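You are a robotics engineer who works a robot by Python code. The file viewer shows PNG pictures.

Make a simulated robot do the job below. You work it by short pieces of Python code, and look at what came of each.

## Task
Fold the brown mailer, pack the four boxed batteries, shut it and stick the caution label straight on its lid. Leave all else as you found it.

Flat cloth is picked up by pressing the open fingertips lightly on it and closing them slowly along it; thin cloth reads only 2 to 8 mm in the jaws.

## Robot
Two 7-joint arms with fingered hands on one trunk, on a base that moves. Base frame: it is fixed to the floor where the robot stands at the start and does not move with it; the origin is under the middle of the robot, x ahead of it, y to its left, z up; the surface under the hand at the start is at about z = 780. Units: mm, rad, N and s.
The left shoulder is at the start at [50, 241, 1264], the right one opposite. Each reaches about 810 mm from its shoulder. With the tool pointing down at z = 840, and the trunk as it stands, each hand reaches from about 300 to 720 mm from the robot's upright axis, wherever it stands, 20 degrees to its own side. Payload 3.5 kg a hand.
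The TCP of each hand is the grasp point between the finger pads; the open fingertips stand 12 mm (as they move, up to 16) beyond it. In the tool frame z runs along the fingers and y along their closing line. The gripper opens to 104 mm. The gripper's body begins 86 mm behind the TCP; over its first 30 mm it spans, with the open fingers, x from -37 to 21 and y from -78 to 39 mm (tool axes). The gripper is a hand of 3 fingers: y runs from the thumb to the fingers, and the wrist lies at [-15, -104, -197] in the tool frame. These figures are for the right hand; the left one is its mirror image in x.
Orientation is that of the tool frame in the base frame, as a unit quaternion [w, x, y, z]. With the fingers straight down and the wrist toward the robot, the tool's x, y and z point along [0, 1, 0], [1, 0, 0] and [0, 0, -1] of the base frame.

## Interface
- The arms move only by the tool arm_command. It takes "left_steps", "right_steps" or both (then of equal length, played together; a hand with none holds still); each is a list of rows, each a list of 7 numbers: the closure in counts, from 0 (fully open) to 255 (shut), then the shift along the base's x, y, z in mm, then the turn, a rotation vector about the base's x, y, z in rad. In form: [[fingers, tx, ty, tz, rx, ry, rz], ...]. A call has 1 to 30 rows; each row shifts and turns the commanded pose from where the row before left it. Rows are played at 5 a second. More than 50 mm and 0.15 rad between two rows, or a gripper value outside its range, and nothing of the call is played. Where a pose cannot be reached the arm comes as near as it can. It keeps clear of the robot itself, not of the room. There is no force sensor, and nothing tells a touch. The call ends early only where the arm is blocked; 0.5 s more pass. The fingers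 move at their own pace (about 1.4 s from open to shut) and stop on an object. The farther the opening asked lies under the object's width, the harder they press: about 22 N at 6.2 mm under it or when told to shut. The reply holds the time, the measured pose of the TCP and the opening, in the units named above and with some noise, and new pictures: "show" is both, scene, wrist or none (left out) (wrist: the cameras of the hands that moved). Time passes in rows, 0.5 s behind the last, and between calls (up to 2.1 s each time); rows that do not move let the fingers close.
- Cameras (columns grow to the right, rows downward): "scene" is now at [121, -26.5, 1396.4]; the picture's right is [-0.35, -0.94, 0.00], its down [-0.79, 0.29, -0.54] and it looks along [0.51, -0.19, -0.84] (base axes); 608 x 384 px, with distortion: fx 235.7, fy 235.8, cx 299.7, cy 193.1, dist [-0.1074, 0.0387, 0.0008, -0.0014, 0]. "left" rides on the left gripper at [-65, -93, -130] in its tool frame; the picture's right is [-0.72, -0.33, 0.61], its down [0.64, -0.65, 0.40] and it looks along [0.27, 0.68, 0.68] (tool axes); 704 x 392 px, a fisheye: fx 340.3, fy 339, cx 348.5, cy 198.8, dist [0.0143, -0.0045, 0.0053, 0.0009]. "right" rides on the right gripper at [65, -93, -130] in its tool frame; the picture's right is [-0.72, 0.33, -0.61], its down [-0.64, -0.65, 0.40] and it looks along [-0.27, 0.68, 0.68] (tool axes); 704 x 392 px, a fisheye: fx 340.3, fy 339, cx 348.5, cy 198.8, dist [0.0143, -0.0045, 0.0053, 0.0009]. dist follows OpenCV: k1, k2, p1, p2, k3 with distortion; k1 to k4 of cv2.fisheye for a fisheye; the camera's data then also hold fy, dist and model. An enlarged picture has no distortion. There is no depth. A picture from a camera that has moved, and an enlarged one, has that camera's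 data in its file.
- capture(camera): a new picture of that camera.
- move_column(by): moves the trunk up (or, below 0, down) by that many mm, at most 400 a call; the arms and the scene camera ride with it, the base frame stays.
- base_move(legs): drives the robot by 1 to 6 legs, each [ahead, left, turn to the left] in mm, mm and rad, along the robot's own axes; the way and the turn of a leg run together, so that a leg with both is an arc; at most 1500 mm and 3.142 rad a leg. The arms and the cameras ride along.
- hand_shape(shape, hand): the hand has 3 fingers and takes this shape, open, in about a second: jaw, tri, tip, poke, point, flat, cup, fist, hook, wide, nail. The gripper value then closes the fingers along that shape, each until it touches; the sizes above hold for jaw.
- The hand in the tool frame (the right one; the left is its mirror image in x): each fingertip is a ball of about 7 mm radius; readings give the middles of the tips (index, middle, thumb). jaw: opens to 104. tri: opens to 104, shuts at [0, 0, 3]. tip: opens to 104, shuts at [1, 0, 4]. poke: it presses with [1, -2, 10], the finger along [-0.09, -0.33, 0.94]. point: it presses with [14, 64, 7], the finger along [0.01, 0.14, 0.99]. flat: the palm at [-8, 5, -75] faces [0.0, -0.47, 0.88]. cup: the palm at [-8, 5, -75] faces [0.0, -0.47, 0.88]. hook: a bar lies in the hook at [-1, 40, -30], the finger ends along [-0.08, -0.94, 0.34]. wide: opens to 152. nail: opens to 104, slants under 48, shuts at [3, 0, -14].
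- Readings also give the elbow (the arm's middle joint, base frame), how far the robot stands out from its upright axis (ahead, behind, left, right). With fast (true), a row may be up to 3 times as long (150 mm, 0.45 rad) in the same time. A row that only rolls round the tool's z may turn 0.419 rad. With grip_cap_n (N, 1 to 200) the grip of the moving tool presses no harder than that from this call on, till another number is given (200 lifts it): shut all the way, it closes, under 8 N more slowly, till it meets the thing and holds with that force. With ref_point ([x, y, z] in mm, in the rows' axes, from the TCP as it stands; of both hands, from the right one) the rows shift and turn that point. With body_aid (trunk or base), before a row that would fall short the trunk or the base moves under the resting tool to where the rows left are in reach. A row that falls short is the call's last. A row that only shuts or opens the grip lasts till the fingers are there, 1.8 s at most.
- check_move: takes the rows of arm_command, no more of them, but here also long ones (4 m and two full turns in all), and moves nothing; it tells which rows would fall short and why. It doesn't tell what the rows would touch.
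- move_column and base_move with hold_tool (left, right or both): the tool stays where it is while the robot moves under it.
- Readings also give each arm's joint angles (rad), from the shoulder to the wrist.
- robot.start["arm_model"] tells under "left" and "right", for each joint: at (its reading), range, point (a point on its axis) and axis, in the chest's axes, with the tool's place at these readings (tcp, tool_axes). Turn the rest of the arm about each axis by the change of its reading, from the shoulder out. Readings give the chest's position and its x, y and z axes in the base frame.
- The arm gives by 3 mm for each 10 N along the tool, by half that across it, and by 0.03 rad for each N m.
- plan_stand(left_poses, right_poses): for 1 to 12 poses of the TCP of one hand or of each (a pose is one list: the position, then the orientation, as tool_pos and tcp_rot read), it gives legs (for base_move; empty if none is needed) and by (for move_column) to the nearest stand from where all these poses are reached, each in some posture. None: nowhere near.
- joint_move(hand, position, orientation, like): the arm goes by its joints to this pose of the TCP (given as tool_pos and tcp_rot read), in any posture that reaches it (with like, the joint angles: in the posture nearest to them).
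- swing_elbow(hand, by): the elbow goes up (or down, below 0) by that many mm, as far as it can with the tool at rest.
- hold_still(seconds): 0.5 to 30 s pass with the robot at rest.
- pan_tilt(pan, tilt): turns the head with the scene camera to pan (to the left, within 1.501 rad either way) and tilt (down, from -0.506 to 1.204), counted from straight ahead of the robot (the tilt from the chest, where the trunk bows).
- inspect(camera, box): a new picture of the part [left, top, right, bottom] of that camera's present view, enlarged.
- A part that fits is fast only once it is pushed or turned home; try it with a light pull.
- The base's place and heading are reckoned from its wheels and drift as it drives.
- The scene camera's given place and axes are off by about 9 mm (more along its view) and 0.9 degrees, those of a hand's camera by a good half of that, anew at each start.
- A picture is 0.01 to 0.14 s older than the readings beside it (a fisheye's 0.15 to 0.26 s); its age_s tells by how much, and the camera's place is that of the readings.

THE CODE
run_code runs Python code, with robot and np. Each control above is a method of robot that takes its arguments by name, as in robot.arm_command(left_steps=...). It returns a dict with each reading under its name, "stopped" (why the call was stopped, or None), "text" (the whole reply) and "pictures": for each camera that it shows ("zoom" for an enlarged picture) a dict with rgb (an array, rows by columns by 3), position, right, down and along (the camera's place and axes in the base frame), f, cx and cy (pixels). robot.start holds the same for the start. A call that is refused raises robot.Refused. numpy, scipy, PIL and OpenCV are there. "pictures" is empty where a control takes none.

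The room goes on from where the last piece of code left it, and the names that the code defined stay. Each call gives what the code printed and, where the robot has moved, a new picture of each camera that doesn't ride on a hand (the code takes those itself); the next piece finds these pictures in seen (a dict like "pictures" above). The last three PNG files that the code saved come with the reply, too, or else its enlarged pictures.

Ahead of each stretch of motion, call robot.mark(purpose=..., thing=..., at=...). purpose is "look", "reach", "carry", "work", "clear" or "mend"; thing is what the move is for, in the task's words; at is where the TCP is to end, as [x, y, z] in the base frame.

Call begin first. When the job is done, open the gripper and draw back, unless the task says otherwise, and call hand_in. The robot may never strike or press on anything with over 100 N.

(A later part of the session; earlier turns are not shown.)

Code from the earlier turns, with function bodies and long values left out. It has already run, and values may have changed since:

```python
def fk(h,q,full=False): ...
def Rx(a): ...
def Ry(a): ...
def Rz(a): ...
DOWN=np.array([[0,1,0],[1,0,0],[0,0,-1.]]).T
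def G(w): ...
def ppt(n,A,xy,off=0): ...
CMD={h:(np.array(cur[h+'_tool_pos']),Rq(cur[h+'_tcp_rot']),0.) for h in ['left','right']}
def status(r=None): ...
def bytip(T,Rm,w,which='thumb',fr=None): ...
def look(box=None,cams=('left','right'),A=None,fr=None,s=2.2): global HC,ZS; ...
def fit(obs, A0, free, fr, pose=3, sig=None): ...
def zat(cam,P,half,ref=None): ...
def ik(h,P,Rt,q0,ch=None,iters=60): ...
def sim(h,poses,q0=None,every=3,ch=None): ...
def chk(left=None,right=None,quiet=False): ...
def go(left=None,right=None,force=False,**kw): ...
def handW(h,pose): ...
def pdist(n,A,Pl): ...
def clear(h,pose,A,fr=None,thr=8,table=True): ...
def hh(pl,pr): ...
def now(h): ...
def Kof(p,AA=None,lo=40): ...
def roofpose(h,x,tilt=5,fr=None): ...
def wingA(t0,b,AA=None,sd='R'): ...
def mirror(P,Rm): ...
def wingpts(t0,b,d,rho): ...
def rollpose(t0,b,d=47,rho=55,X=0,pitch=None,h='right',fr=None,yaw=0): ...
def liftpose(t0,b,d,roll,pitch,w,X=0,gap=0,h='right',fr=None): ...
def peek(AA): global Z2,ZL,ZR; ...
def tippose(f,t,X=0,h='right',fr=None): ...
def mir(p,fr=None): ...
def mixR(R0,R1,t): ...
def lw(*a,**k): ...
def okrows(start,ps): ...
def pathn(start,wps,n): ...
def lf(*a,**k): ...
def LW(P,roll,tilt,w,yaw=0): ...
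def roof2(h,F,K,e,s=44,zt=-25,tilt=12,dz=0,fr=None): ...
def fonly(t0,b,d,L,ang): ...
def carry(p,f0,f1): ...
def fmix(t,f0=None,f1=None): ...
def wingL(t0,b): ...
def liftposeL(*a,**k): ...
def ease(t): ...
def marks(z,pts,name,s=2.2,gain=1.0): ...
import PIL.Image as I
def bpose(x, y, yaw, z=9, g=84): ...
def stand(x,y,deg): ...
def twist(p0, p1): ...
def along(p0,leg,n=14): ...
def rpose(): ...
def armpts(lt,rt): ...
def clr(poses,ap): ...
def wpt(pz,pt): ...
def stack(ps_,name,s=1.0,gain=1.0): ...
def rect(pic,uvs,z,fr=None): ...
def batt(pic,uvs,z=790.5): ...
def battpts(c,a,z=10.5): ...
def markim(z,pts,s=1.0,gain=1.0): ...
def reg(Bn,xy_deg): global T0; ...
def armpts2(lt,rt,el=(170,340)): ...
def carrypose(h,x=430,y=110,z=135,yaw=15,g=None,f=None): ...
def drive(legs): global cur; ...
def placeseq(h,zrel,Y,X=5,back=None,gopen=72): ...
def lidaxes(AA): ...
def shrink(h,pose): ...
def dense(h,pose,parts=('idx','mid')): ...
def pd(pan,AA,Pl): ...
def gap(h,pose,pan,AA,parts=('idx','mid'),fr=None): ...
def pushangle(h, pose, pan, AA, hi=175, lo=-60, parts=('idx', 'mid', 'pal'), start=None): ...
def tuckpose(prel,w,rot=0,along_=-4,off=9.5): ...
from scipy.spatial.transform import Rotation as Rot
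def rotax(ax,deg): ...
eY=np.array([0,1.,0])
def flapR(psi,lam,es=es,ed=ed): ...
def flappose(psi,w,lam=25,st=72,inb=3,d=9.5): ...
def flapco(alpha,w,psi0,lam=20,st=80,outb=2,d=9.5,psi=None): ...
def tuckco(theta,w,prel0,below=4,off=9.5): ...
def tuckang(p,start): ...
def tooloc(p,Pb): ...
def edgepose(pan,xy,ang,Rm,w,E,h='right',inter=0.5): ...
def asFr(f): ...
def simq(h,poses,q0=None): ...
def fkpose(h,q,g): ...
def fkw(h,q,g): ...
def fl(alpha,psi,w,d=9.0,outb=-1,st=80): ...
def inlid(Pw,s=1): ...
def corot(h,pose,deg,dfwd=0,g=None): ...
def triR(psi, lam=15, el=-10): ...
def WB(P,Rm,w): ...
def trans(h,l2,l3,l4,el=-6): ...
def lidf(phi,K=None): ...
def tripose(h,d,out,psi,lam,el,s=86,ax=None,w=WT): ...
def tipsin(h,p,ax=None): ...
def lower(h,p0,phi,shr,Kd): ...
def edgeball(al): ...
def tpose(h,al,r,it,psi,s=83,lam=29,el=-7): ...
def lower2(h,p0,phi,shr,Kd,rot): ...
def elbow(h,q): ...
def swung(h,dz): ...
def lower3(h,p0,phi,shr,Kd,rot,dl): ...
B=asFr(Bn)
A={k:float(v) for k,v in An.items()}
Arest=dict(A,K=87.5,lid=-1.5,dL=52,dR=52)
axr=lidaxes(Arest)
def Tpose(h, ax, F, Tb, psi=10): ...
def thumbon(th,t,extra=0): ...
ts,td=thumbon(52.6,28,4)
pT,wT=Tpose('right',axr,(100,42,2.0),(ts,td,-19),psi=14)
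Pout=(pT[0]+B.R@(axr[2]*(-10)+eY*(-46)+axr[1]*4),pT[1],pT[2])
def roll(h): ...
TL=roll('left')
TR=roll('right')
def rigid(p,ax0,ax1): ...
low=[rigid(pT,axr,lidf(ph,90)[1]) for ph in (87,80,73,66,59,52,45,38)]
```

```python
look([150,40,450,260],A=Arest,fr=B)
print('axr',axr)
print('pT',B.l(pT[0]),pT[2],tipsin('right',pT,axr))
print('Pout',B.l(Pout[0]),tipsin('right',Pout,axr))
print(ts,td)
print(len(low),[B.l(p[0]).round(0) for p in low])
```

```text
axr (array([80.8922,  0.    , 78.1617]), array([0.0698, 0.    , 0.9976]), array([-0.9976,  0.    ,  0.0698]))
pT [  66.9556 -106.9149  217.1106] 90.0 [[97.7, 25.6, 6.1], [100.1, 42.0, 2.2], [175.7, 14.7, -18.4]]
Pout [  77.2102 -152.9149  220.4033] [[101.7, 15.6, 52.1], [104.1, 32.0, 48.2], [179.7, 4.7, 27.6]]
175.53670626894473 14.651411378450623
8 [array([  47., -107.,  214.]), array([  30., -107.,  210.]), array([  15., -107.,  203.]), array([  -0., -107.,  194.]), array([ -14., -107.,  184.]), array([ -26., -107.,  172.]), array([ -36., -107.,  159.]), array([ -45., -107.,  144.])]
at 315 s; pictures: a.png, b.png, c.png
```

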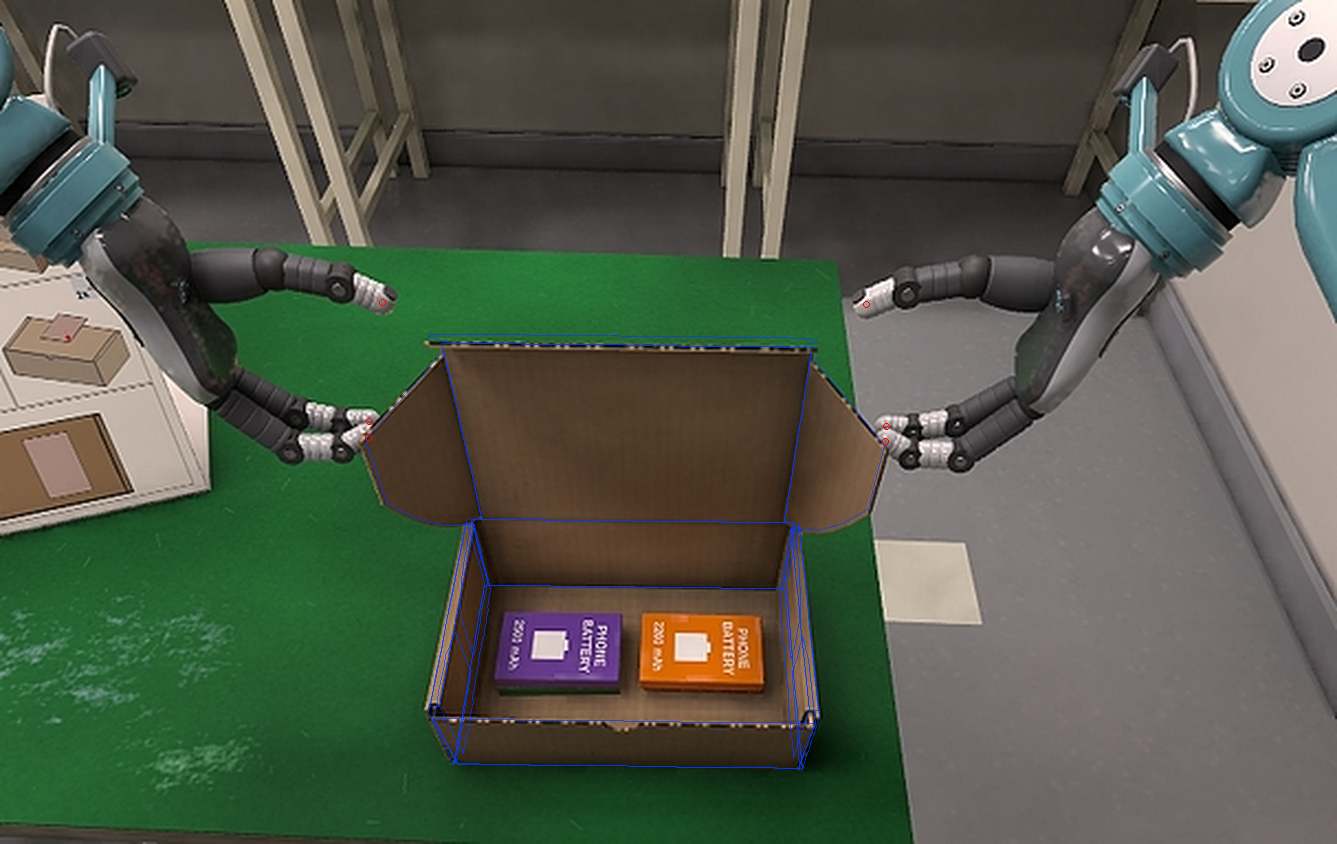

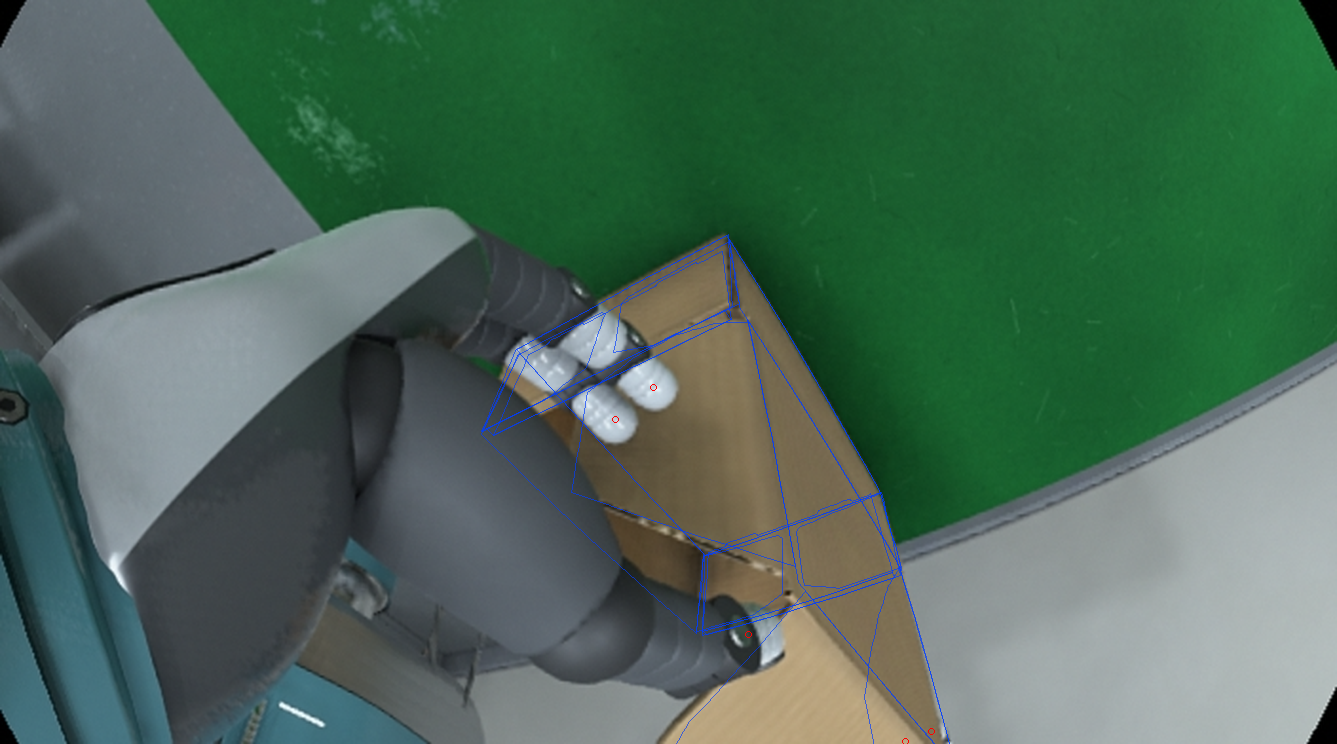

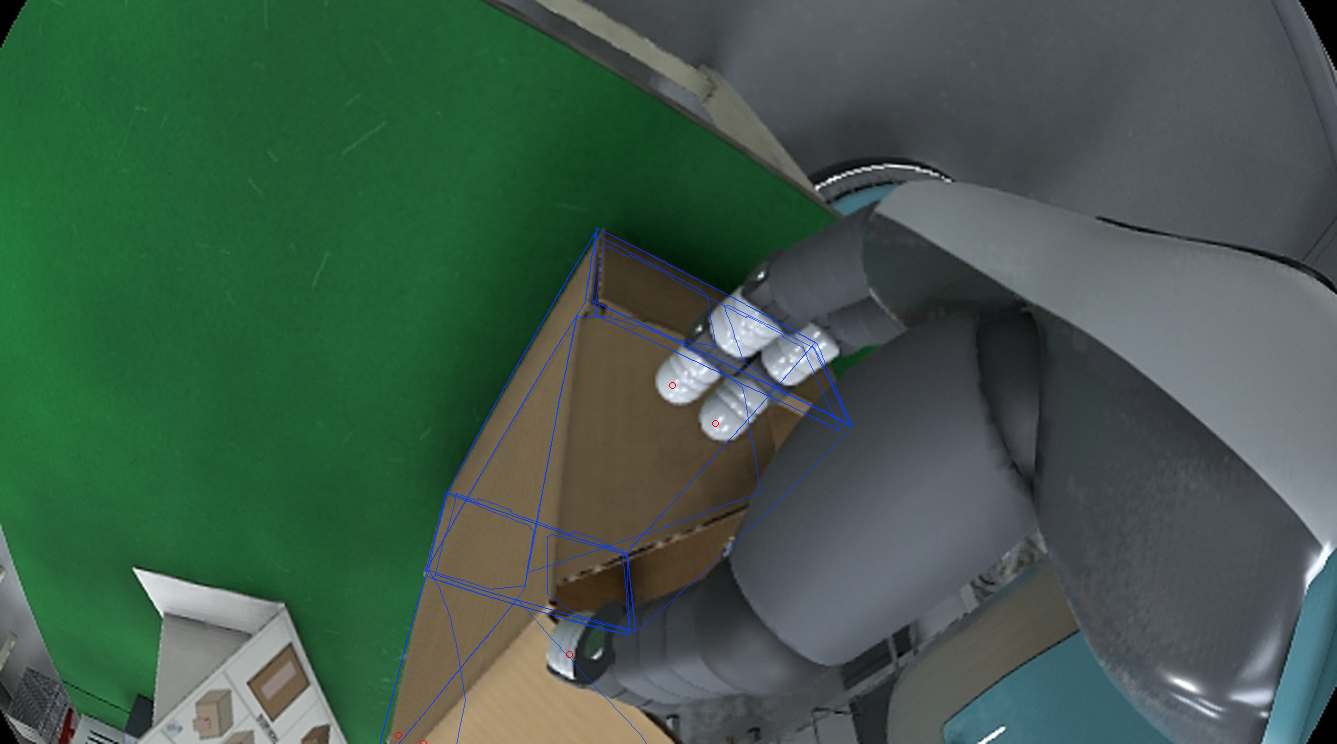

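```python
obs=[(ZS,2.2,'dL',(272.85,177.9),(364,446)),(ZS,2.2,'dR',(272.85,-177.9),(887,452)),
(ZS,2.2,'lid',(303.17,110),(445,348)),(ZS,2.2,'lid',(303.17,-110),(810,351))]
Bn,An=fit(obs,Arest,['lid','dL','dR'],B,pose=0)
A=dict(Arest,K=88,lid=0.0); axr=lidaxes(A); print(axr)
def seq_in():
    out=[]
    for (d,ou),f in zip([(31,35),(36,22),(41,10),(44,2)],[0.0,0.1,0.4,1.0]):
        # rigid shift of pT in lid coordinates
        p0,_=Tpose('right',axr,(100,42,2.0),(ts,td,-19),psi=14)
        dP=axr[2]*(d-42)+eY*(-(ou-2.0))+axr[1]*(2*(1-f)-3*f)
        out.append((p0[0]+B.R@dP,p0[1],p0[2]))
    return out
sin_=seq_in()
for p in sin_: print(B.l(p[0]).round(1),tipsin('right',p,axr))
pT2,_=Tpose('right',axr,(94,44,2.0),(ts-6.5,td+2.5,-19),psi=14)
print(tipsin('right',pT2,axr),pT2[2])
phis=[86,79,72,65,58,51,44,37]
low=[rigid(pT2,axr,lidf(ph,90)[1]) for ph in phis]
for ph,p in zip(phis,low):
    AA=lidf(ph,90)[0]; AA.update(dL=96,dR=96,tuck=62)
    print(ph,B.l(p[0]).round(0),clear('right',p,AA,B,thr=6))
chk([mir(p) for p in sin_+low],sin_+low)
```

```text
res [0.9 1.1 1.5 1.9]
pose in T [  35.6 -181.3    0. ] yaw 1.0 pitch,roll [0. 0.] {'F': 86.5, 'K': 87.5, 'lid': 0.2, 'dR': 49.8, 'eFR': 90.0, 'eFL': 90.0, 'eKR': 90.0, 'oR': 90.0, 'tR': 90.0, 'iR': 90.0, 'eKL': 90.0, 'oL': 90.0, 'tL': 90.0, 'iL': 90.0, 'dL': 50.2, 'tuck': 52.6}
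(array([80.2205,  0.    , 78.1881]), array([0.0349, 0.    , 0.9994]), array([-0.9994,  0.    ,  0.0349]))
[  72.5 -139.9  218.2] [[99.7, 14.6, 39.1], [102.1, 31.0, 35.2], [177.7, 3.7, 14.6]]
[  67.5 -126.9  217.9] [[99.2, 19.6, 26.1], [101.6, 36.0, 22.2], [177.2, 8.7, 1.6]]
[  62.4 -114.9  216.5] [[97.7, 24.6, 14.1], [100.1, 41.0, 10.2], [175.7, 13.7, -10.4]]
[  59.3 -106.9  213.6] [[94.7, 27.6, 6.1], [97.1, 44.0, 2.2], [172.7, 16.7, -18.4]]
[[91.9, 27.6, 6.1], [94.1, 44.0, 2.1], [169.2, 17.3, -18.4]] 92.0
86 [  43. -107.  208.] ['tuck-:thb0 1', 'dR-:mid0 -1']
79 [  27. -107.  202.] ['tuck-:thb0 1', 'dR-:mid0 -1']
72 [  12. -107.  195.] ['tuck-:thb0 1', 'dR-:mid0 -1']
65 [  -1. -107.  186.] ['tuck-:thb0 1', 'dR-:mid0 -1']
58 [ -14. -107.  176.] ['tuck-:thb0 1', 'dR-:mid0 -1']
51 [ -25. -107.  164.] ['tuck-:thb0 1', 'dR-:mid0 -1']
44 [ -35. -107.  151.] ['tuck-:thb0 1', 'dR-:mid0 -1']
37 [ -43. -107.  137.] ['tuck-:thb0 1', 'dR-:mid0 -1']
12 rows: ['every row is in reach']
at 315 s; pictures: scene
```

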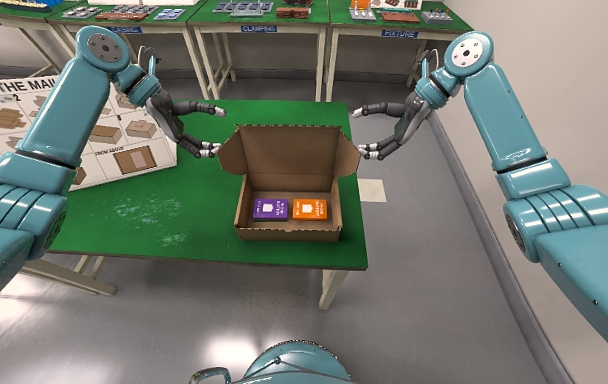

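```python
robot.mark(purpose='work',thing='mailer lid and dust flaps',at=[float(x) for x in low[-1][0]])
seq=sin_+low[:2]
go([mir(p) for p in seq],seq)
AA=lidf(79,90)[0]; AA.update(dL=96,dR=96,tuck=62)
look([150,40,450,260],A=AA,fr=B)
```

```text
left B [ 27.1 106.7 203.1] err [-0.  -0.2  0.8] rot [ 0.1 -0.  -0.3] open 67.2 q [ 0.87  0.62 -0.51  1.78  1.33 -1.57  2.46]
   tips [[32.7, 116.0, 164.2], [16.6, 113.0, 162.1], [29.2, 91.6, 243.0]]
right B [  27.3 -107.3  202.8] err [ 0.2 -0.4  0.5] rot [-0.4  0.4 -0.3] open 67.6 q [ 0.88  0.53 -0.55  1.8   1.24 -1.58  2.57]
   tips [[33.0, -117.2, 163.5], [16.6, -113.6, 162.4], [29.4, -91.2, 241.7]]
at 317 s; pictures: scene, a.png, b.png, c.png
```

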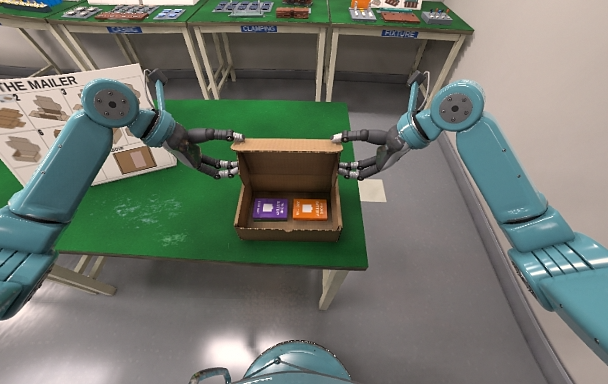

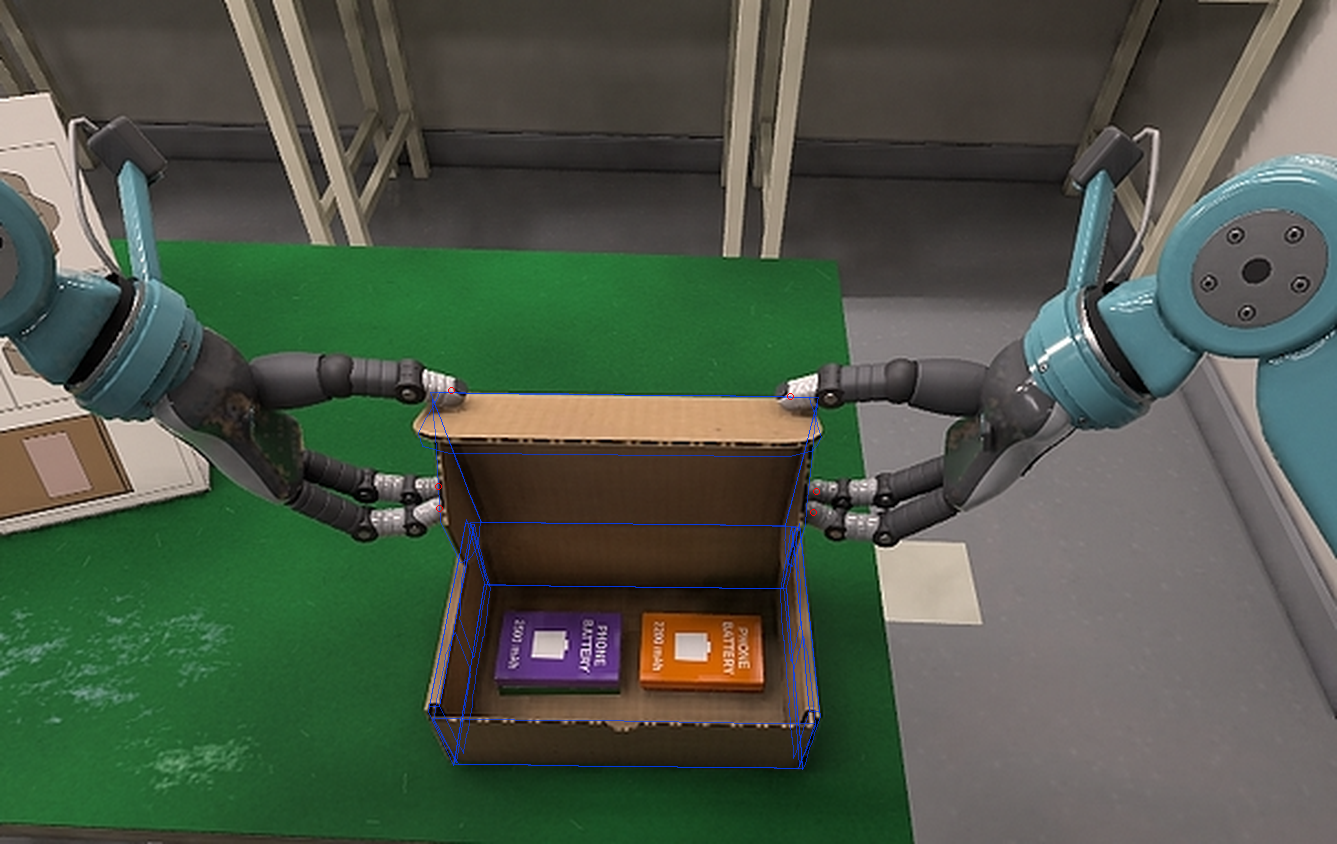

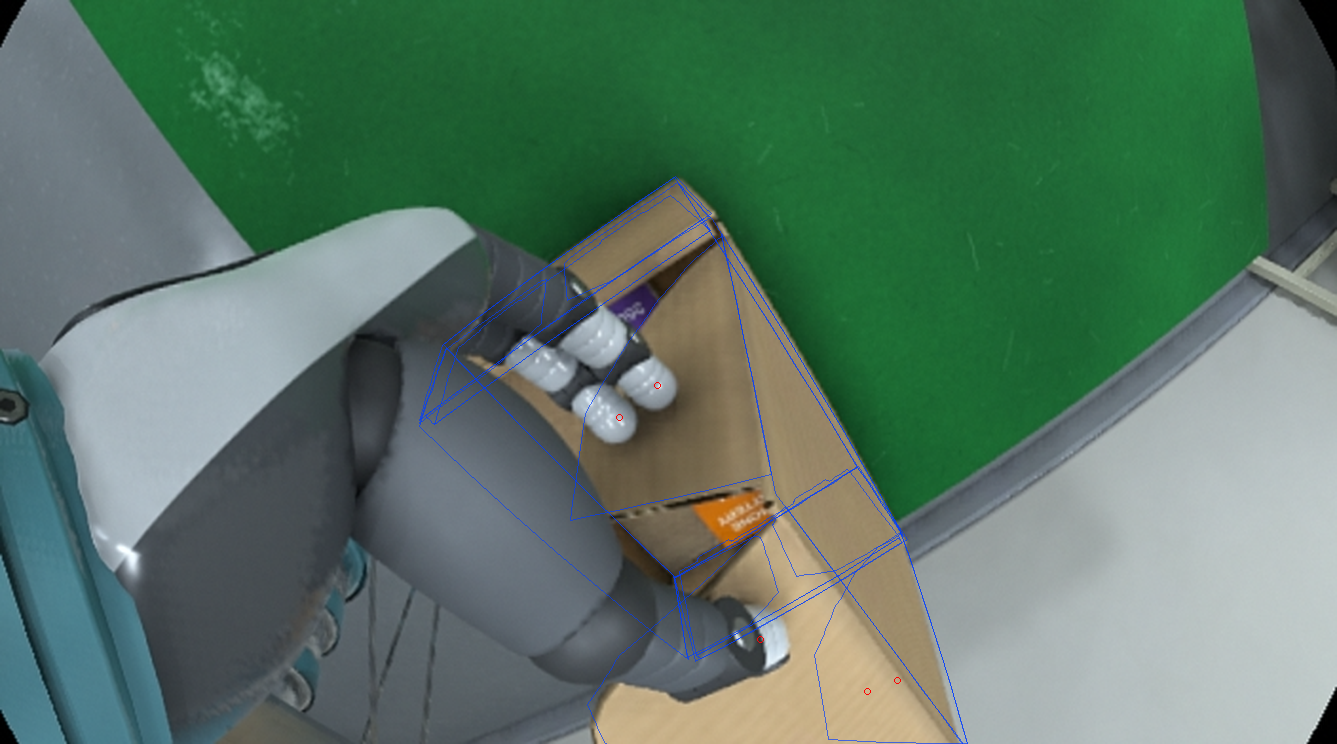

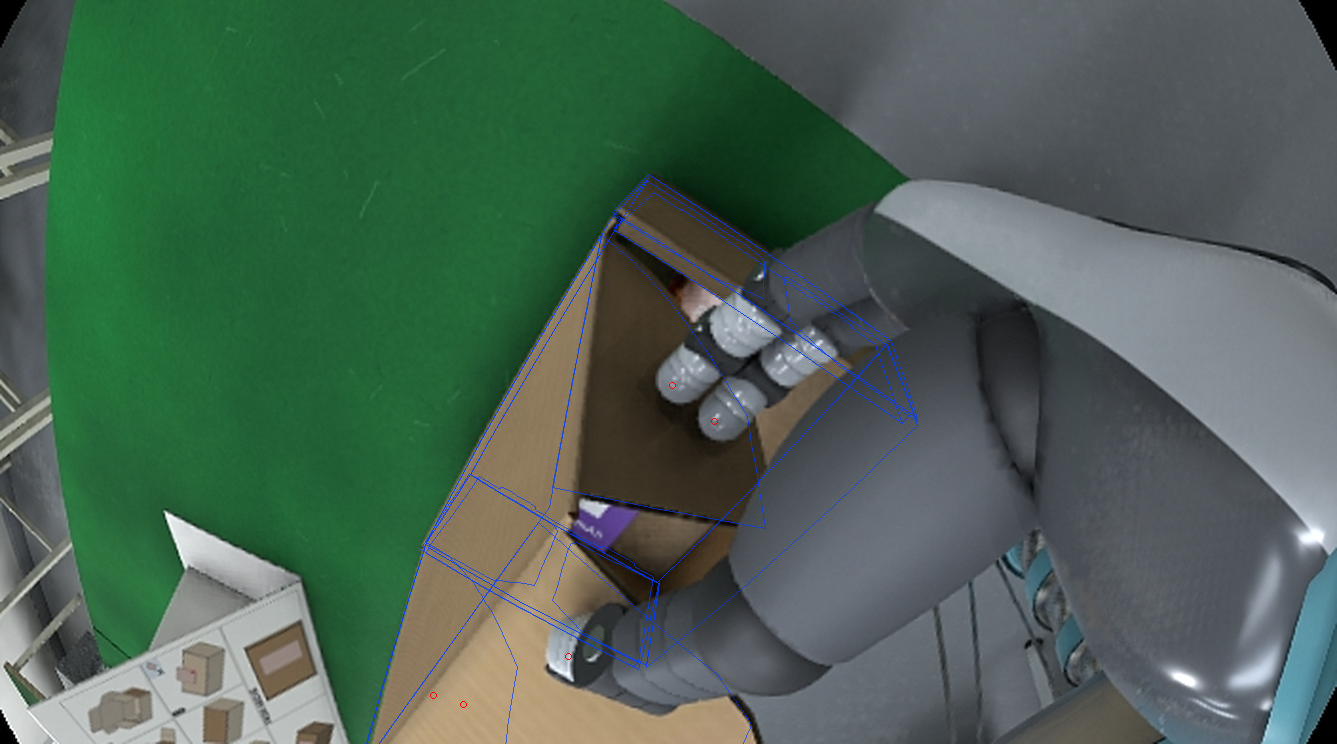

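```python
zl=zat('scene',B.w(np.array([50,112,100.])),28); zr=zat('scene',B.w(np.array([50,-112,100.])),28)
print(zl['rgb'].shape)
im=np.hstack([zl['rgb'],zr['rgb']]); I.fromarray(im).resize((im.shape[1]*1400//im.shape[1],im.shape[0]*1400//im.shape[1])).save('a.png')
```

```text
(384, 608, 3)
at 317 s; pictures: a.png
```

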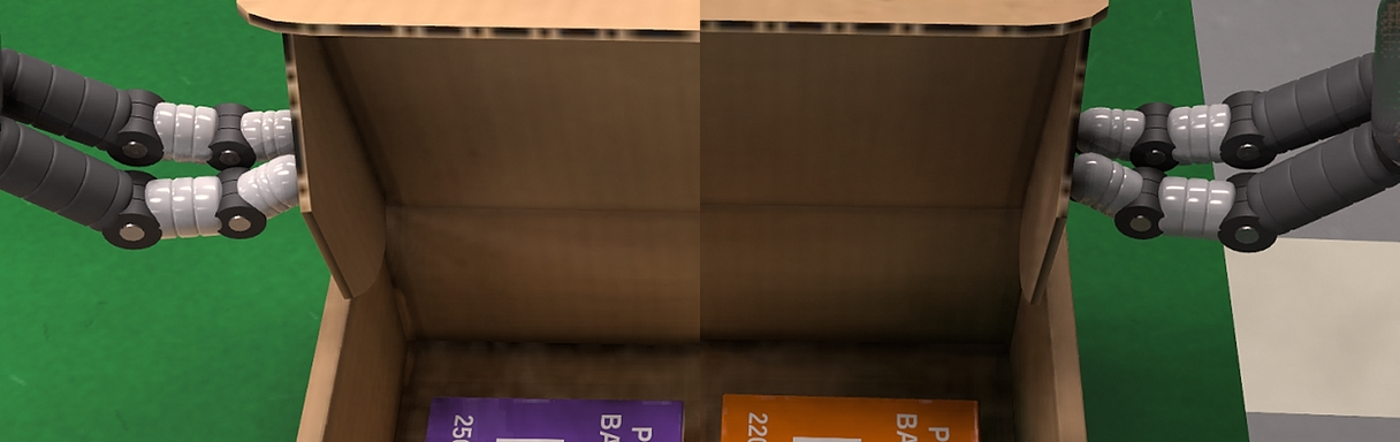

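```python
seq=low[2:5]
go([mir(p) for p in seq],seq)
AA=lidf(58,90)[0]; AA.update(dL=96,dR=96,tuck=60)
look([150,70,450,290],A=AA,fr=B)
```

```text
left B [-16.1 106.3 177.3] err [-2.1 -0.6  1.3] rot [ 0.2 -0.2 -0.1] open 51.6 q [ 0.5   0.76 -0.44  2.13  1.06 -1.21  2.38]
   tips [[0.8, 113.2, 150.5], [-14.6, 111.1, 142.3], [-25.7, 93.8, 207.6]]
right B [ -14.  -107.3  175.6] err [-0.  -0.4 -0.4] rot [-0.3  0.3  0. ] open 66.3 q [ 0.55  0.66 -0.52  2.15  0.93 -1.26  2.49]
   tips [[5.6, -117.0, 141.0], [-10.2, -113.8, 134.0], [-26.5, -91.7, 211.4]]
at 318 s; pictures: scene, a.png, b.png, c.png
```

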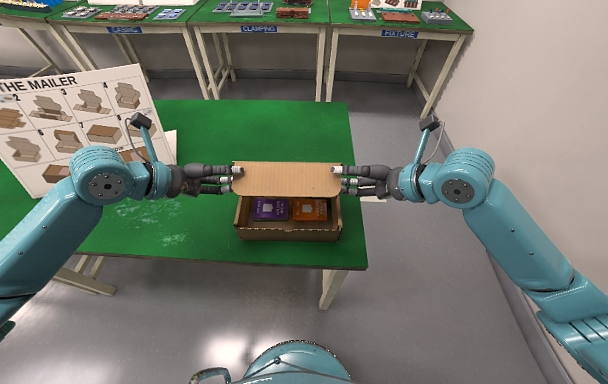

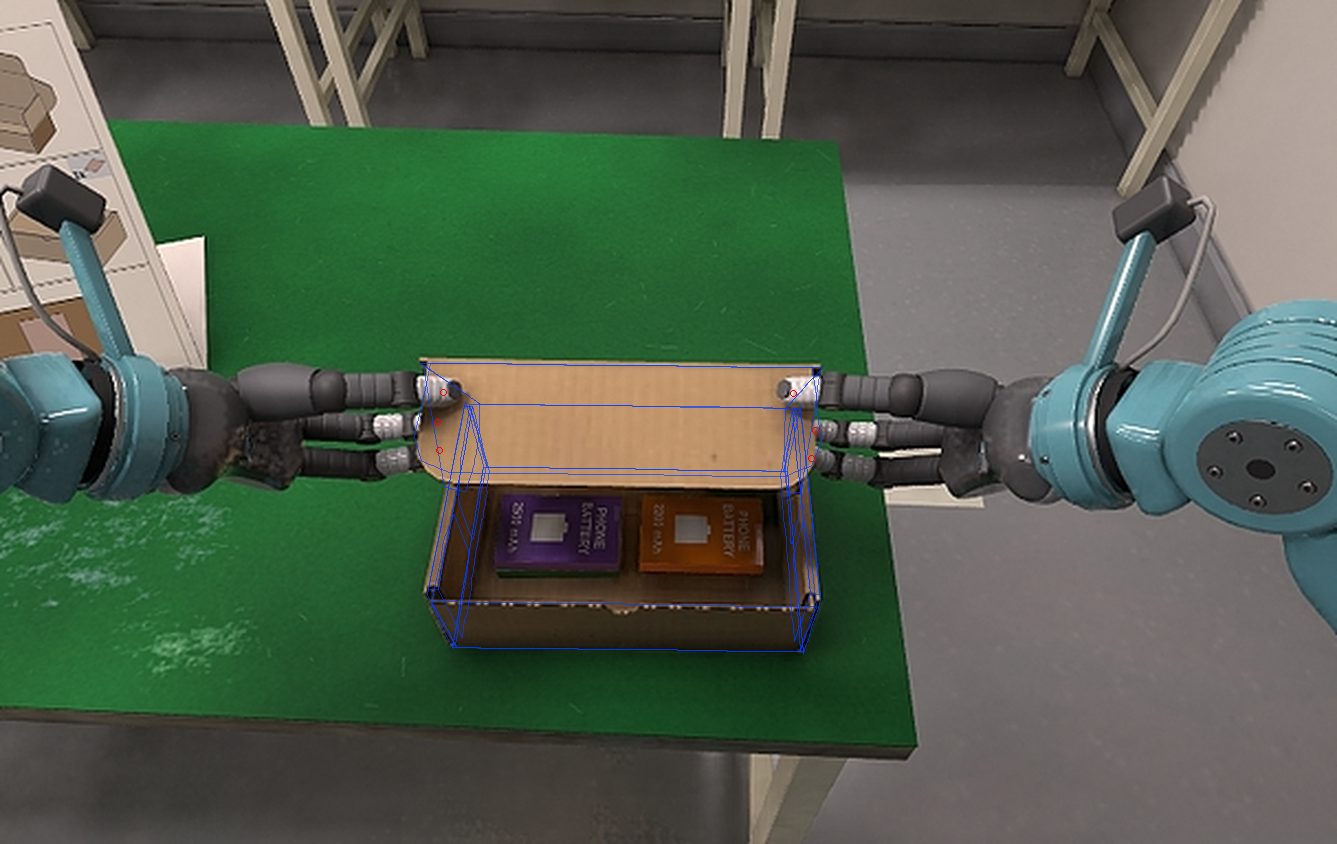

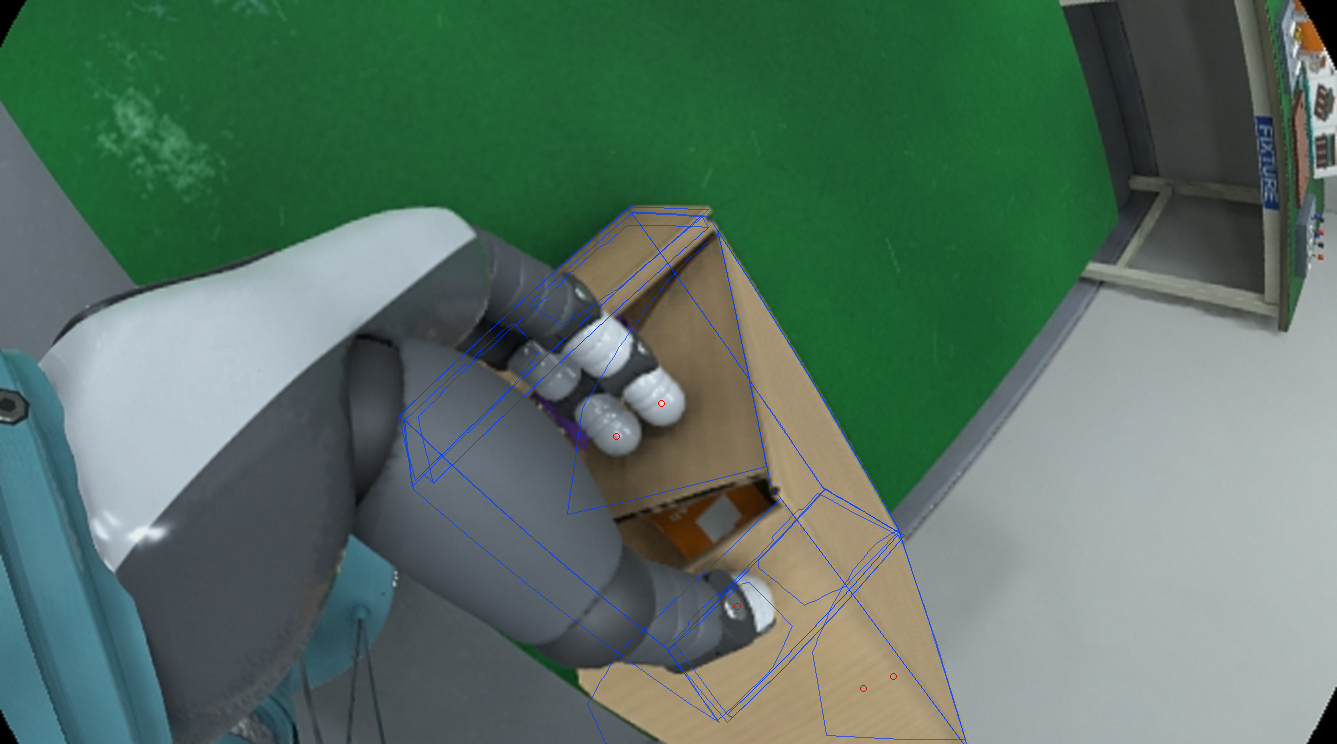

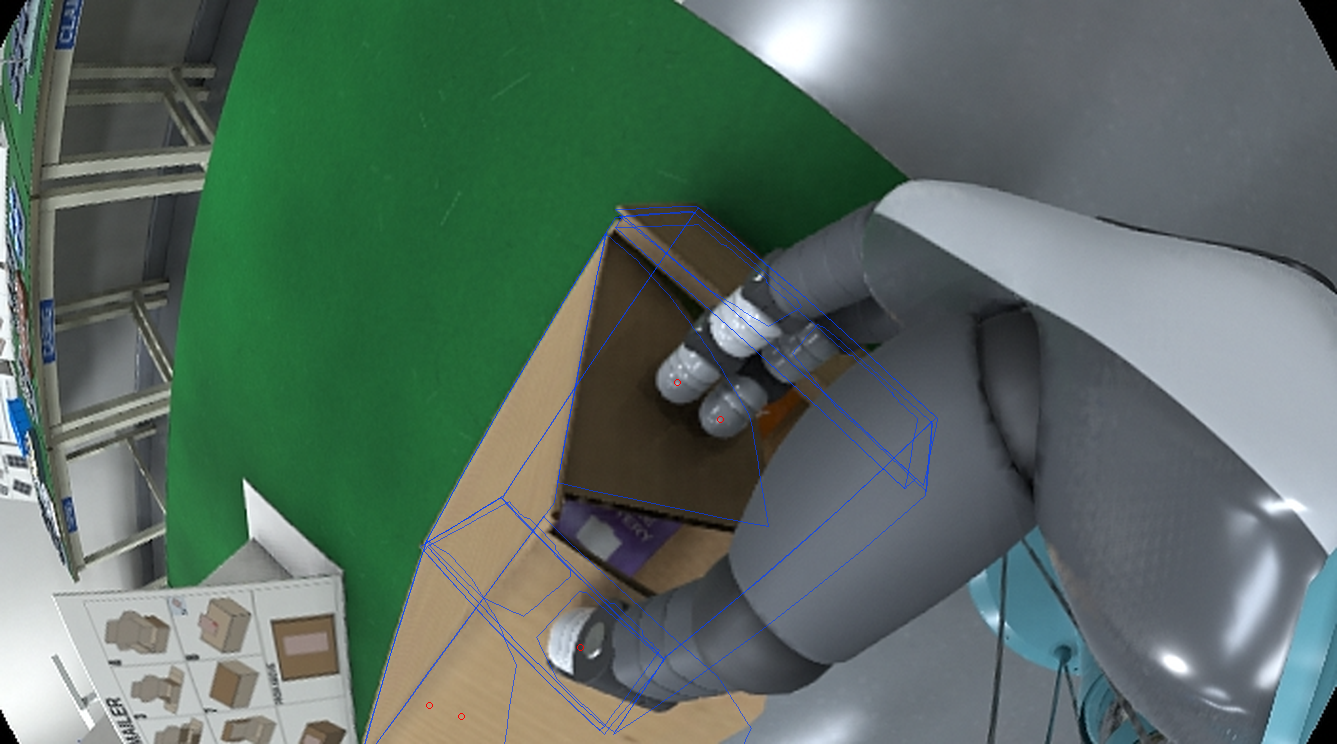

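```python
print(handW('left',now('left'))[2])
print(CMD['left'][2],CMD['right'][2])
```

```text
['idx0', 'idx0', 'idx0', 'idx1', 'idx1', 'idx1', 'idx2', 'idx2', 'idx2', 'idxE', 'mid0', 'mid0', 'mid0', 'mid1', 'mid1', 'mid1', 'mid2', 'mid2', 'mid2', 'midE', 'thb0', 'thb0', 'thb0', 'thb1', 'thb1', 'thb1', 'thb2', 'thb2', 'thb2', 'thb3', 'thb3', 'thb3', 'thbE', 'palmA0', 'palmA0', 'palmA0', 'palmA0', 'palmA0', 'palmAE', 'palmB0', 'palmB0', 'palmB0', 'palmB0', 'palmB0', 'palmBE', 'wrist0', 'wrist0', 'wristE', 'cam0', 'cam0', 'cam0', 'camE']
92.0 92.0
at 318 s; pictures: none, as the robot has not moved
```

```python
def state(phi,th,K=90):
    AA=lidf(phi,K)[0]; AA.update(dL=89,dR=89,tuck=th); return AA
def wedge(phi,th,t=45,sF=115,Y=-25,K=90,exF=0,exT=0,dpitch=0):
    o_,es_,ed_=lidf(phi,K)[1]
    st,dt=thumbon(th,t,exT)
    Pt=o_+es_*st+ed_*dt+eY*Y; Pf=o_+es_*sF+ed_*(-8-exF)+eY*Y
    L=np.linalg.norm(Pf-Pt); y=(Pf-Pt)/L; x=np.array([0,1.,0]); z=np.cross(x,y)
    Rm=np.column_stack([x,y,z]); w=L-15
    return bytip(Pt,Rm,w,fr=B),w,np.degrees(np.arctan2(y[2],y[0]))
for phi,th in [(52,53),(45,65),(40,80),(35,95),(30,103),(26,103),(22,103)]:
    p,w,pit=wedge(phi,th)
    print(phi,th,B.l(p[0]).round(0),'w %.0f pitch %.0f'%(w,pit),clear('right',p,state(phi,th),B,thr=6), 'tip',ppt('tuck',state(phi,th),(375.73,0)).round(0))
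def backstop(yaw,roll,pitch,w,Yf,zf,gapK=0.5,AA=None):
    Rm=Ry(-pitch)@Rx(-roll)@Rz(yaw)@DOWN
    AA=AA or state(35,90)
    X=125.
    while X>60:
        p=bytip([X,Yf,zf],Rm,w,'fingers',B)
        C,Rr,N=handW('left',p); d,_=pdist('K',AA,B.l(C)); 
        if (d-Rr).min()<gapK: break
        X-=0.5
    dd=d-Rr
    return p,X,min(dd[:10]),min(dd[20:33])
res=[]
for yaw in [-80,-85,-90,-95]:
  for roll in [10,20,30]:
    for pitch in [8,14]:
      for w in [60,100]:
        p,X,di,dt=backstop(yaw,roll,pitch,w,-15,62)
        q,e=ik('left',p[0],p[1],[0.62,0.45,-0.7,2.0,0.36,-1.5,0.67])
        pts=fk('left',q,True)[2]
        print(yaw,roll,pitch,w,'X %.0f idx %.1f thb %.1f'%(X,di,dt),'e %.3f reach %.0f'%(e,np.linalg.norm(pts[5]-pts[1])),q.round(1),[c for c in clear('left',p,state(50,55),B,thr=10) if not c.startswith(('K','eK'))],hh(p,wedge(35,95)[0])[0])
```

```text
52 53 [-21. -25. 191.] w 63 pitch -22 ['lid-:mid0 -1', 'tuck-:thb0 0'] tip [-87.   0. 194.]
45 65 [-35. -25. 173.] w 60 pitch -8 ['lid-:mid0 -1', 'tuck-:thb0 0'] tip [-96.   0. 158.]
40 80 [-41. -25. 158.] w 56 pitch 6 ['lid-:mid0 -1', 'tuck-:thb0 -0'] tip [-92.   0. 127.]
35 95 [-44. -25. 143.] w 51 pitch 20 ['lid-:mid0 -1', 'tuck-:thb0 -0'] tip [-80.   0. 101.]
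30 103 [-46. -25. 130.] w 47 pitch 29 ['lid-:mid0 -1', 'tuck-:thb0 -0'] tip [-72.   0.  83.]
26 103 [-50. -25. 121.] w 47 pitch 33 ['lid-:mid0 -1', 'tuck-:thb0 -0'] tip [-72.   0.  73.]
22 103 [-52. -25. 112.] w 47 pitch 37 ['F+:thb0 6', 'lid-:mid0 -1', 'tuck-:thb0 -0'] tip [-72.   0.  62.]
-80 10 8 60 X 105 idx 7.8 thb 0.4 e 0.000 reach 536 [ 1.1  0.3 -0.9  1.   1.5 -1.  -1.1] ['lid-:thb1 0', 'dL-:cam0 4'] 80
-80 10 8 100 X 110 idx 11.1 thb 0.4 e 0.001 reach 538 [ 1.1  0.3 -0.9  1.   1.5 -1.  -1.2] ['lid-:thb1 0', 'dL+:thb1 10'] 90
-80 10 14 60 X 107 idx 7.0 thb 0.3 e 0.000 reach 523 [ 1.1  0.3 -1.   1.1  1.5 -0.9 -1.1] ['lid-:thb1 0', 'dL-:cam0 2'] 75
-80 10 14 100 X 113 idx 10.5 thb 0.1 e 0.001 reach 526 [ 1.1  0.4 -1.   1.1  1.6 -0.9 -1.2] ['lid-:thb1 0', 'dL+:thb1 10'] 87
-80 20 8 60 X 106 idx 8.3 thb 0.2 e 0.000 reach 551 [ 1.1  0.3 -0.9  0.9  1.8 -1.  -1.4] ['lid-:thb2 0'] 87
-80 20 8 100 X 112 idx 12.0 thb 0.5 e 0.000 reach 556 [ 1.1  0.3 -0.9  0.8  1.8 -1.  -1.5] ['lid-:thb2 0', 'dL+:thb2 6'] 99
-80 20 14 60 X 108 idx 8.2 thb 0.2 e 0.001 reach 542 [ 1.   0.3 -0.9  1.   1.8 -0.9 -1.4] ['lid-:thb2 0'] 83
-80 20 14 100 X 114 idx 11.0 thb 0.1 e 0.000 reach 548 [ 1.   0.3 -0.9  0.9  1.8 -0.9 -1.5] ['lid-:thb2 0', 'tL-:thb2 9', 'iL-:thb2 9', 'dL+:thb2 5'] 97
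-80 30 8 60 X 108 idx 10.7 thb 0.1 e 0.000 reach 572 [ 1.1  0.2 -0.8  0.6  2.  -1.1 -1.7] ['lid-:thb2 0'] 96
-80 30 8 100 X 115 idx 13.7 thb 0.4 e 0.000 reach 581 [ 1.1  0.1 -0.8  0.4  2.  -1.2 -1.8] ['lid-:thb3 0', 'oL+:thb3 6', 'tL-:thb3 6', 'iL-:thb3 6', 'dL+:thb3 3', 'TABLE:thb0 -4'] 111
-80 30 14 60 X 112 idx 10.8 thb 0.1 e 0.000 reach 567 [ 1.   0.2 -0.8  0.7  2.  -1.  -1.8] ['lid-:thb2 0'] 94
-80 30 14 100 X 117 idx 12.7 thb 0.4 e 0.001 reach 576 [ 1.1  0.2 -0.8  0.5  2.1 -1.1 -1.9] ['lid-:thb3 0', 'oL+:thb3 6', 'tL-:thb3 6', 'iL-:thb3 6', 'dL+:thb3 3', 'TABLE:thb0 -5'] 109
-85 10 8 60 X 98 idx 1.1 thb 0.4 e 0.000 reach 541 [ 1.1  0.3 -0.9  1.   1.6 -1.1 -1.2] ['lid-:thb1 0'] 75
-85 10 8 100 X 101 idx 2.8 thb 0.4 e 0.000 reach 542 [ 1.1  0.3 -0.9  1.   1.6 -1.1 -1.3] ['lid-:thb1 0', 'dL+:thb1 9'] 84
-85 10 14 60 X 100 idx 0.5 thb 0.3 e 0.000 reach 527 [ 1.1  0.3 -1.   1.1  1.6 -0.9 -1.2] ['lid-:thb1 0', 'dL-:cam0 9'] 70
-85 10 14 100 X 104 idx 3.0 thb 0.4 e 0.000 reach 530 [ 1.1  0.3 -1.   1.1  1.6 -1.  -1.3] ['lid-:thb1 0', 'dL+:thb1 9'] 82
-85 20 8 60 X 99 idx 1.6 thb 0.4 e 0.000 reach 555 [ 1.1  0.2 -0.9  0.8  1.8 -1.1 -1.5] ['lid-:thb2 0'] 82
-85 20 8 100 X 103 idx 4.1 thb 0.4 e 0.000 reach 560 [ 1.1  0.3 -0.9  0.8  1.8 -1.1 -1.6] ['lid-:thb2 0', 'tL-:thb2 9', 'iL-:thb2 9', 'dL+:thb2 5'] 95
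-85 20 14 60 X 102 idx 2.3 thb 0.5 e 0.000 reach 546 [ 1.1  0.3 -0.9  0.9  1.8 -1.  -1.5] ['lid-:thb2 0'] 79
-85 20 14 100 X 106 idx 4.2 thb 0.5 e 0.000 reach 551 [ 1.1  0.3 -0.9  0.9  1.9 -1.  -1.6] ['lid-:thb2 0', 'tL-:thb2 9', 'iL-:thb2 9', 'dL+:thb2 5'] 93
-85 30 8 60 X 102 idx 4.9 thb 0.5 e 0.001 reach 577 [ 1.1  0.1 -0.8  0.5  2.  -1.2 -1.8] ['lid-:thb2 0'] 92
-85 30 8 100 X 106 idx 6.5 thb 0.2 e 0.008 reach 583 [ 1.2  0.1 -0.8  0.2  2.  -1.3 -2. ] ['lid-:thb3 0', 'oL+:thb3 5', 'tL-:thb3 5', 'iL-:thb3 5', 'dL+:thb3 2', 'TABLE:thb0 -3'] 106
-85 30 14 60 X 105 idx 4.4 thb 0.2 e 0.000 reach 571 [ 1.1  0.2 -0.9  0.6  2.  -1.1 -1.9] ['lid-:thb2 0'] 90
-85 30 14 100 X 108 idx 5.4 thb 0.0 e 0.000 reach 579 [ 1.1  0.2 -0.8  0.4  2.1 -1.2 -2. ] ['lid-:thb3 0', 'oL+:thb3 5', 'tL-:thb3 5', 'iL-:thb3 5', 'dL+:thb3 2', 'TABLE:thb0 -3'] 105
-90 10 8 60 X 98 idx 0.4 thb 6.5 e 0.000 reach 552 [ 1.1  0.2 -0.9  0.9  1.6 -1.1 -1.4] ['lid-:idx1 0'] 76
-90 10 8 100 X 98 idx 0.4 thb 6.3 e 0.000 reach 552 [ 1.1  0.3 -0.9  0.9  1.6 -1.1 -1.4] ['lid-:idx1 0'] 85
-90 10 14 60 X 100 idx 0.3 thb 6.7 e 0.000 reach 537 [ 1.1  0.3 -1.   1.   1.6 -1.  -1.4] ['lid-:idx1 0'] 71
-90 10 14 100 X 100 idx 0.4 thb 5.7 e 0.000 reach 537 [ 1.1  0.3 -1.   1.   1.6 -1.  -1.4] ['lid-:idx1 0'] 81
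-90 20 8 60 X 98 idx 0.4 thb 5.7 e 0.000 reach 565 [ 1.1  0.2 -0.9  0.7  1.8 -1.1 -1.6] ['lid-:idx1 0'] 82
-90 20 8 100 X 98 idx 0.3 thb 4.1 e 0.000 reach 568 [ 1.1  0.2 -0.9  0.7  1.8 -1.2 -1.7] ['lid-:idx1 0', 'dL+:thb2 8'] 93
-90 20 14 60 X 100 idx 0.3 thb 5.1 e 0.000 reach 554 [ 1.1  0.3 -0.9  0.8  1.8 -1.  -1.6] ['lid-:idx1 0'] 78
-90 20 14 100 X 101 idx 0.2 thb 4.4 e 0.000 reach 558 [ 1.1  0.3 -0.9  0.8  1.9 -1.1 -1.7] ['lid-:idx1 0', 'dL+:thb2 8'] 91
-90 30 8 60 X 98 idx 0.4 thb 2.4 e 0.002 reach 583 [ 1.2  0.  -0.8  0.2  2.  -1.3 -2. ] ['lid-:idx1 0'] 90
-90 30 8 100 X 99 idx 0.2 thb 1.1 e 0.050 reach 581 [ 1.1  0.1 -0.8  0.3  2.  -1.3 -2. ] ['lid-:idx1 0', 'oL+:thb3 5', 'tL-:thb3 6', 'iL-:thb3 6', 'dL+:thb3 3', 'TABLE:thb0 -2'] 102
-90 30 14 60 X 100 idx 0.1 thb 2.2 e 0.000 reach 576 [ 1.1  0.2 -0.9  0.5  2.  -1.2 -2. ] ['lid-:idx1 0'] 88
-90 30 14 100 X 102 idx 0.5 thb 1.8 e 0.003 reach 583 [ 1.2  0.1 -0.8  0.2  2.1 -1.3 -2.1] ['lid-:idx2 0', 'oL+:thb3 6', 'tL-:thb3 6', 'iL-:thb3 6', 'dL+:thb3 4', 'TABLE:thb0 -1'] 102
-95 10 8 60 X 98 idx 0.3 thb 13.0 e 0.000 reach 563 [ 1.2  0.2 -0.9  0.7  1.6 -1.2 -1.5] ['lid-:idx1 0'] 77
-95 10 8 100 X 98 idx 0.4 thb 14.7 e 0.000 reach 564 [ 1.2  0.2 -0.9  0.7  1.6 -1.2 -1.5] ['lid-:idx1 0'] 87
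-95 10 14 60 X 100 idx 0.1 thb 13.0 e 0.000 reach 547 [ 1.1  0.2 -1.   0.9  1.6 -1.1 -1.5] ['lid-:idx1 0'] 73
-95 10 14 100 X 100 idx 0.4 thb 14.3 e 0.000 reach 548 [ 1.1  0.3 -1.   0.9  1.6 -1.1 -1.5] ['lid-:idx1 0'] 83
-95 20 8 60 X 98 idx 0.2 thb 12.0 e 0.000 reach 576 [ 1.2  0.1 -0.9  0.5  1.8 -1.2 -1.8] ['lid-:idx1 0'] 83
-95 20 8 100 X 98 idx 0.5 thb 12.0 e 0.000 reach 579 [ 1.2  0.1 -0.9  0.4  1.8 -1.3 -1.8] ['lid-:idx1 0'] 95
-95 20 14 60 X 100 idx 0.2 thb 11.6 e 0.000 reach 563 [ 1.1  0.2 -0.9  0.7  1.8 -1.1 -1.8] ['lid-:idx1 0'] 80
-95 20 14 100 X 100 idx 0.5 thb 12.5 e 0.000 reach 568 [ 1.1  0.2 -0.9  0.6  1.9 -1.1 -1.8] ['lid-:idx1 0'] 94
-95 30 8 60 X 98 idx 0.2 thb 8.6 e 0.176 reach 579 [ 1.1  0.1 -0.9  0.4  2.  -1.3 -2. ] ['lid-:idx1 0'] 91
-95 30 8 100 X 98 idx 0.5 thb 8.8 e 0.104 reach 579 [ 1.1  0.2 -0.8  0.4  2.  -1.3 -2. ] ['lid-:idx1 0', 'TABLE:thb0 -0'] 104
-95 30 14 60 X 101 idx 0.3 thb 9.0 e 0.012 reach 583 [ 1.2  0.  -0.9  0.1  2.1 -1.3 -2.2] ['lid-:idx1 0'] 89
-95 30 14 100 X 101 idx 0.4 thb 9.1 e 0.059 reach 580 [ 1.2  0.1 -0.9  0.4  2.1 -1.2 -2.1] ['lid-:idx2 0', 'TABLE:thb0 2'] 103
at 318 s; pictures: none, as the robot has not moved
```

```python
r=robot.capture(camera='left'); 
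print({k:r[k] for k in r if 'opening' in k}, r['text'][:600])
```

```text
{} taken
at 318 s; pictures: none, as the robot has not moved
```

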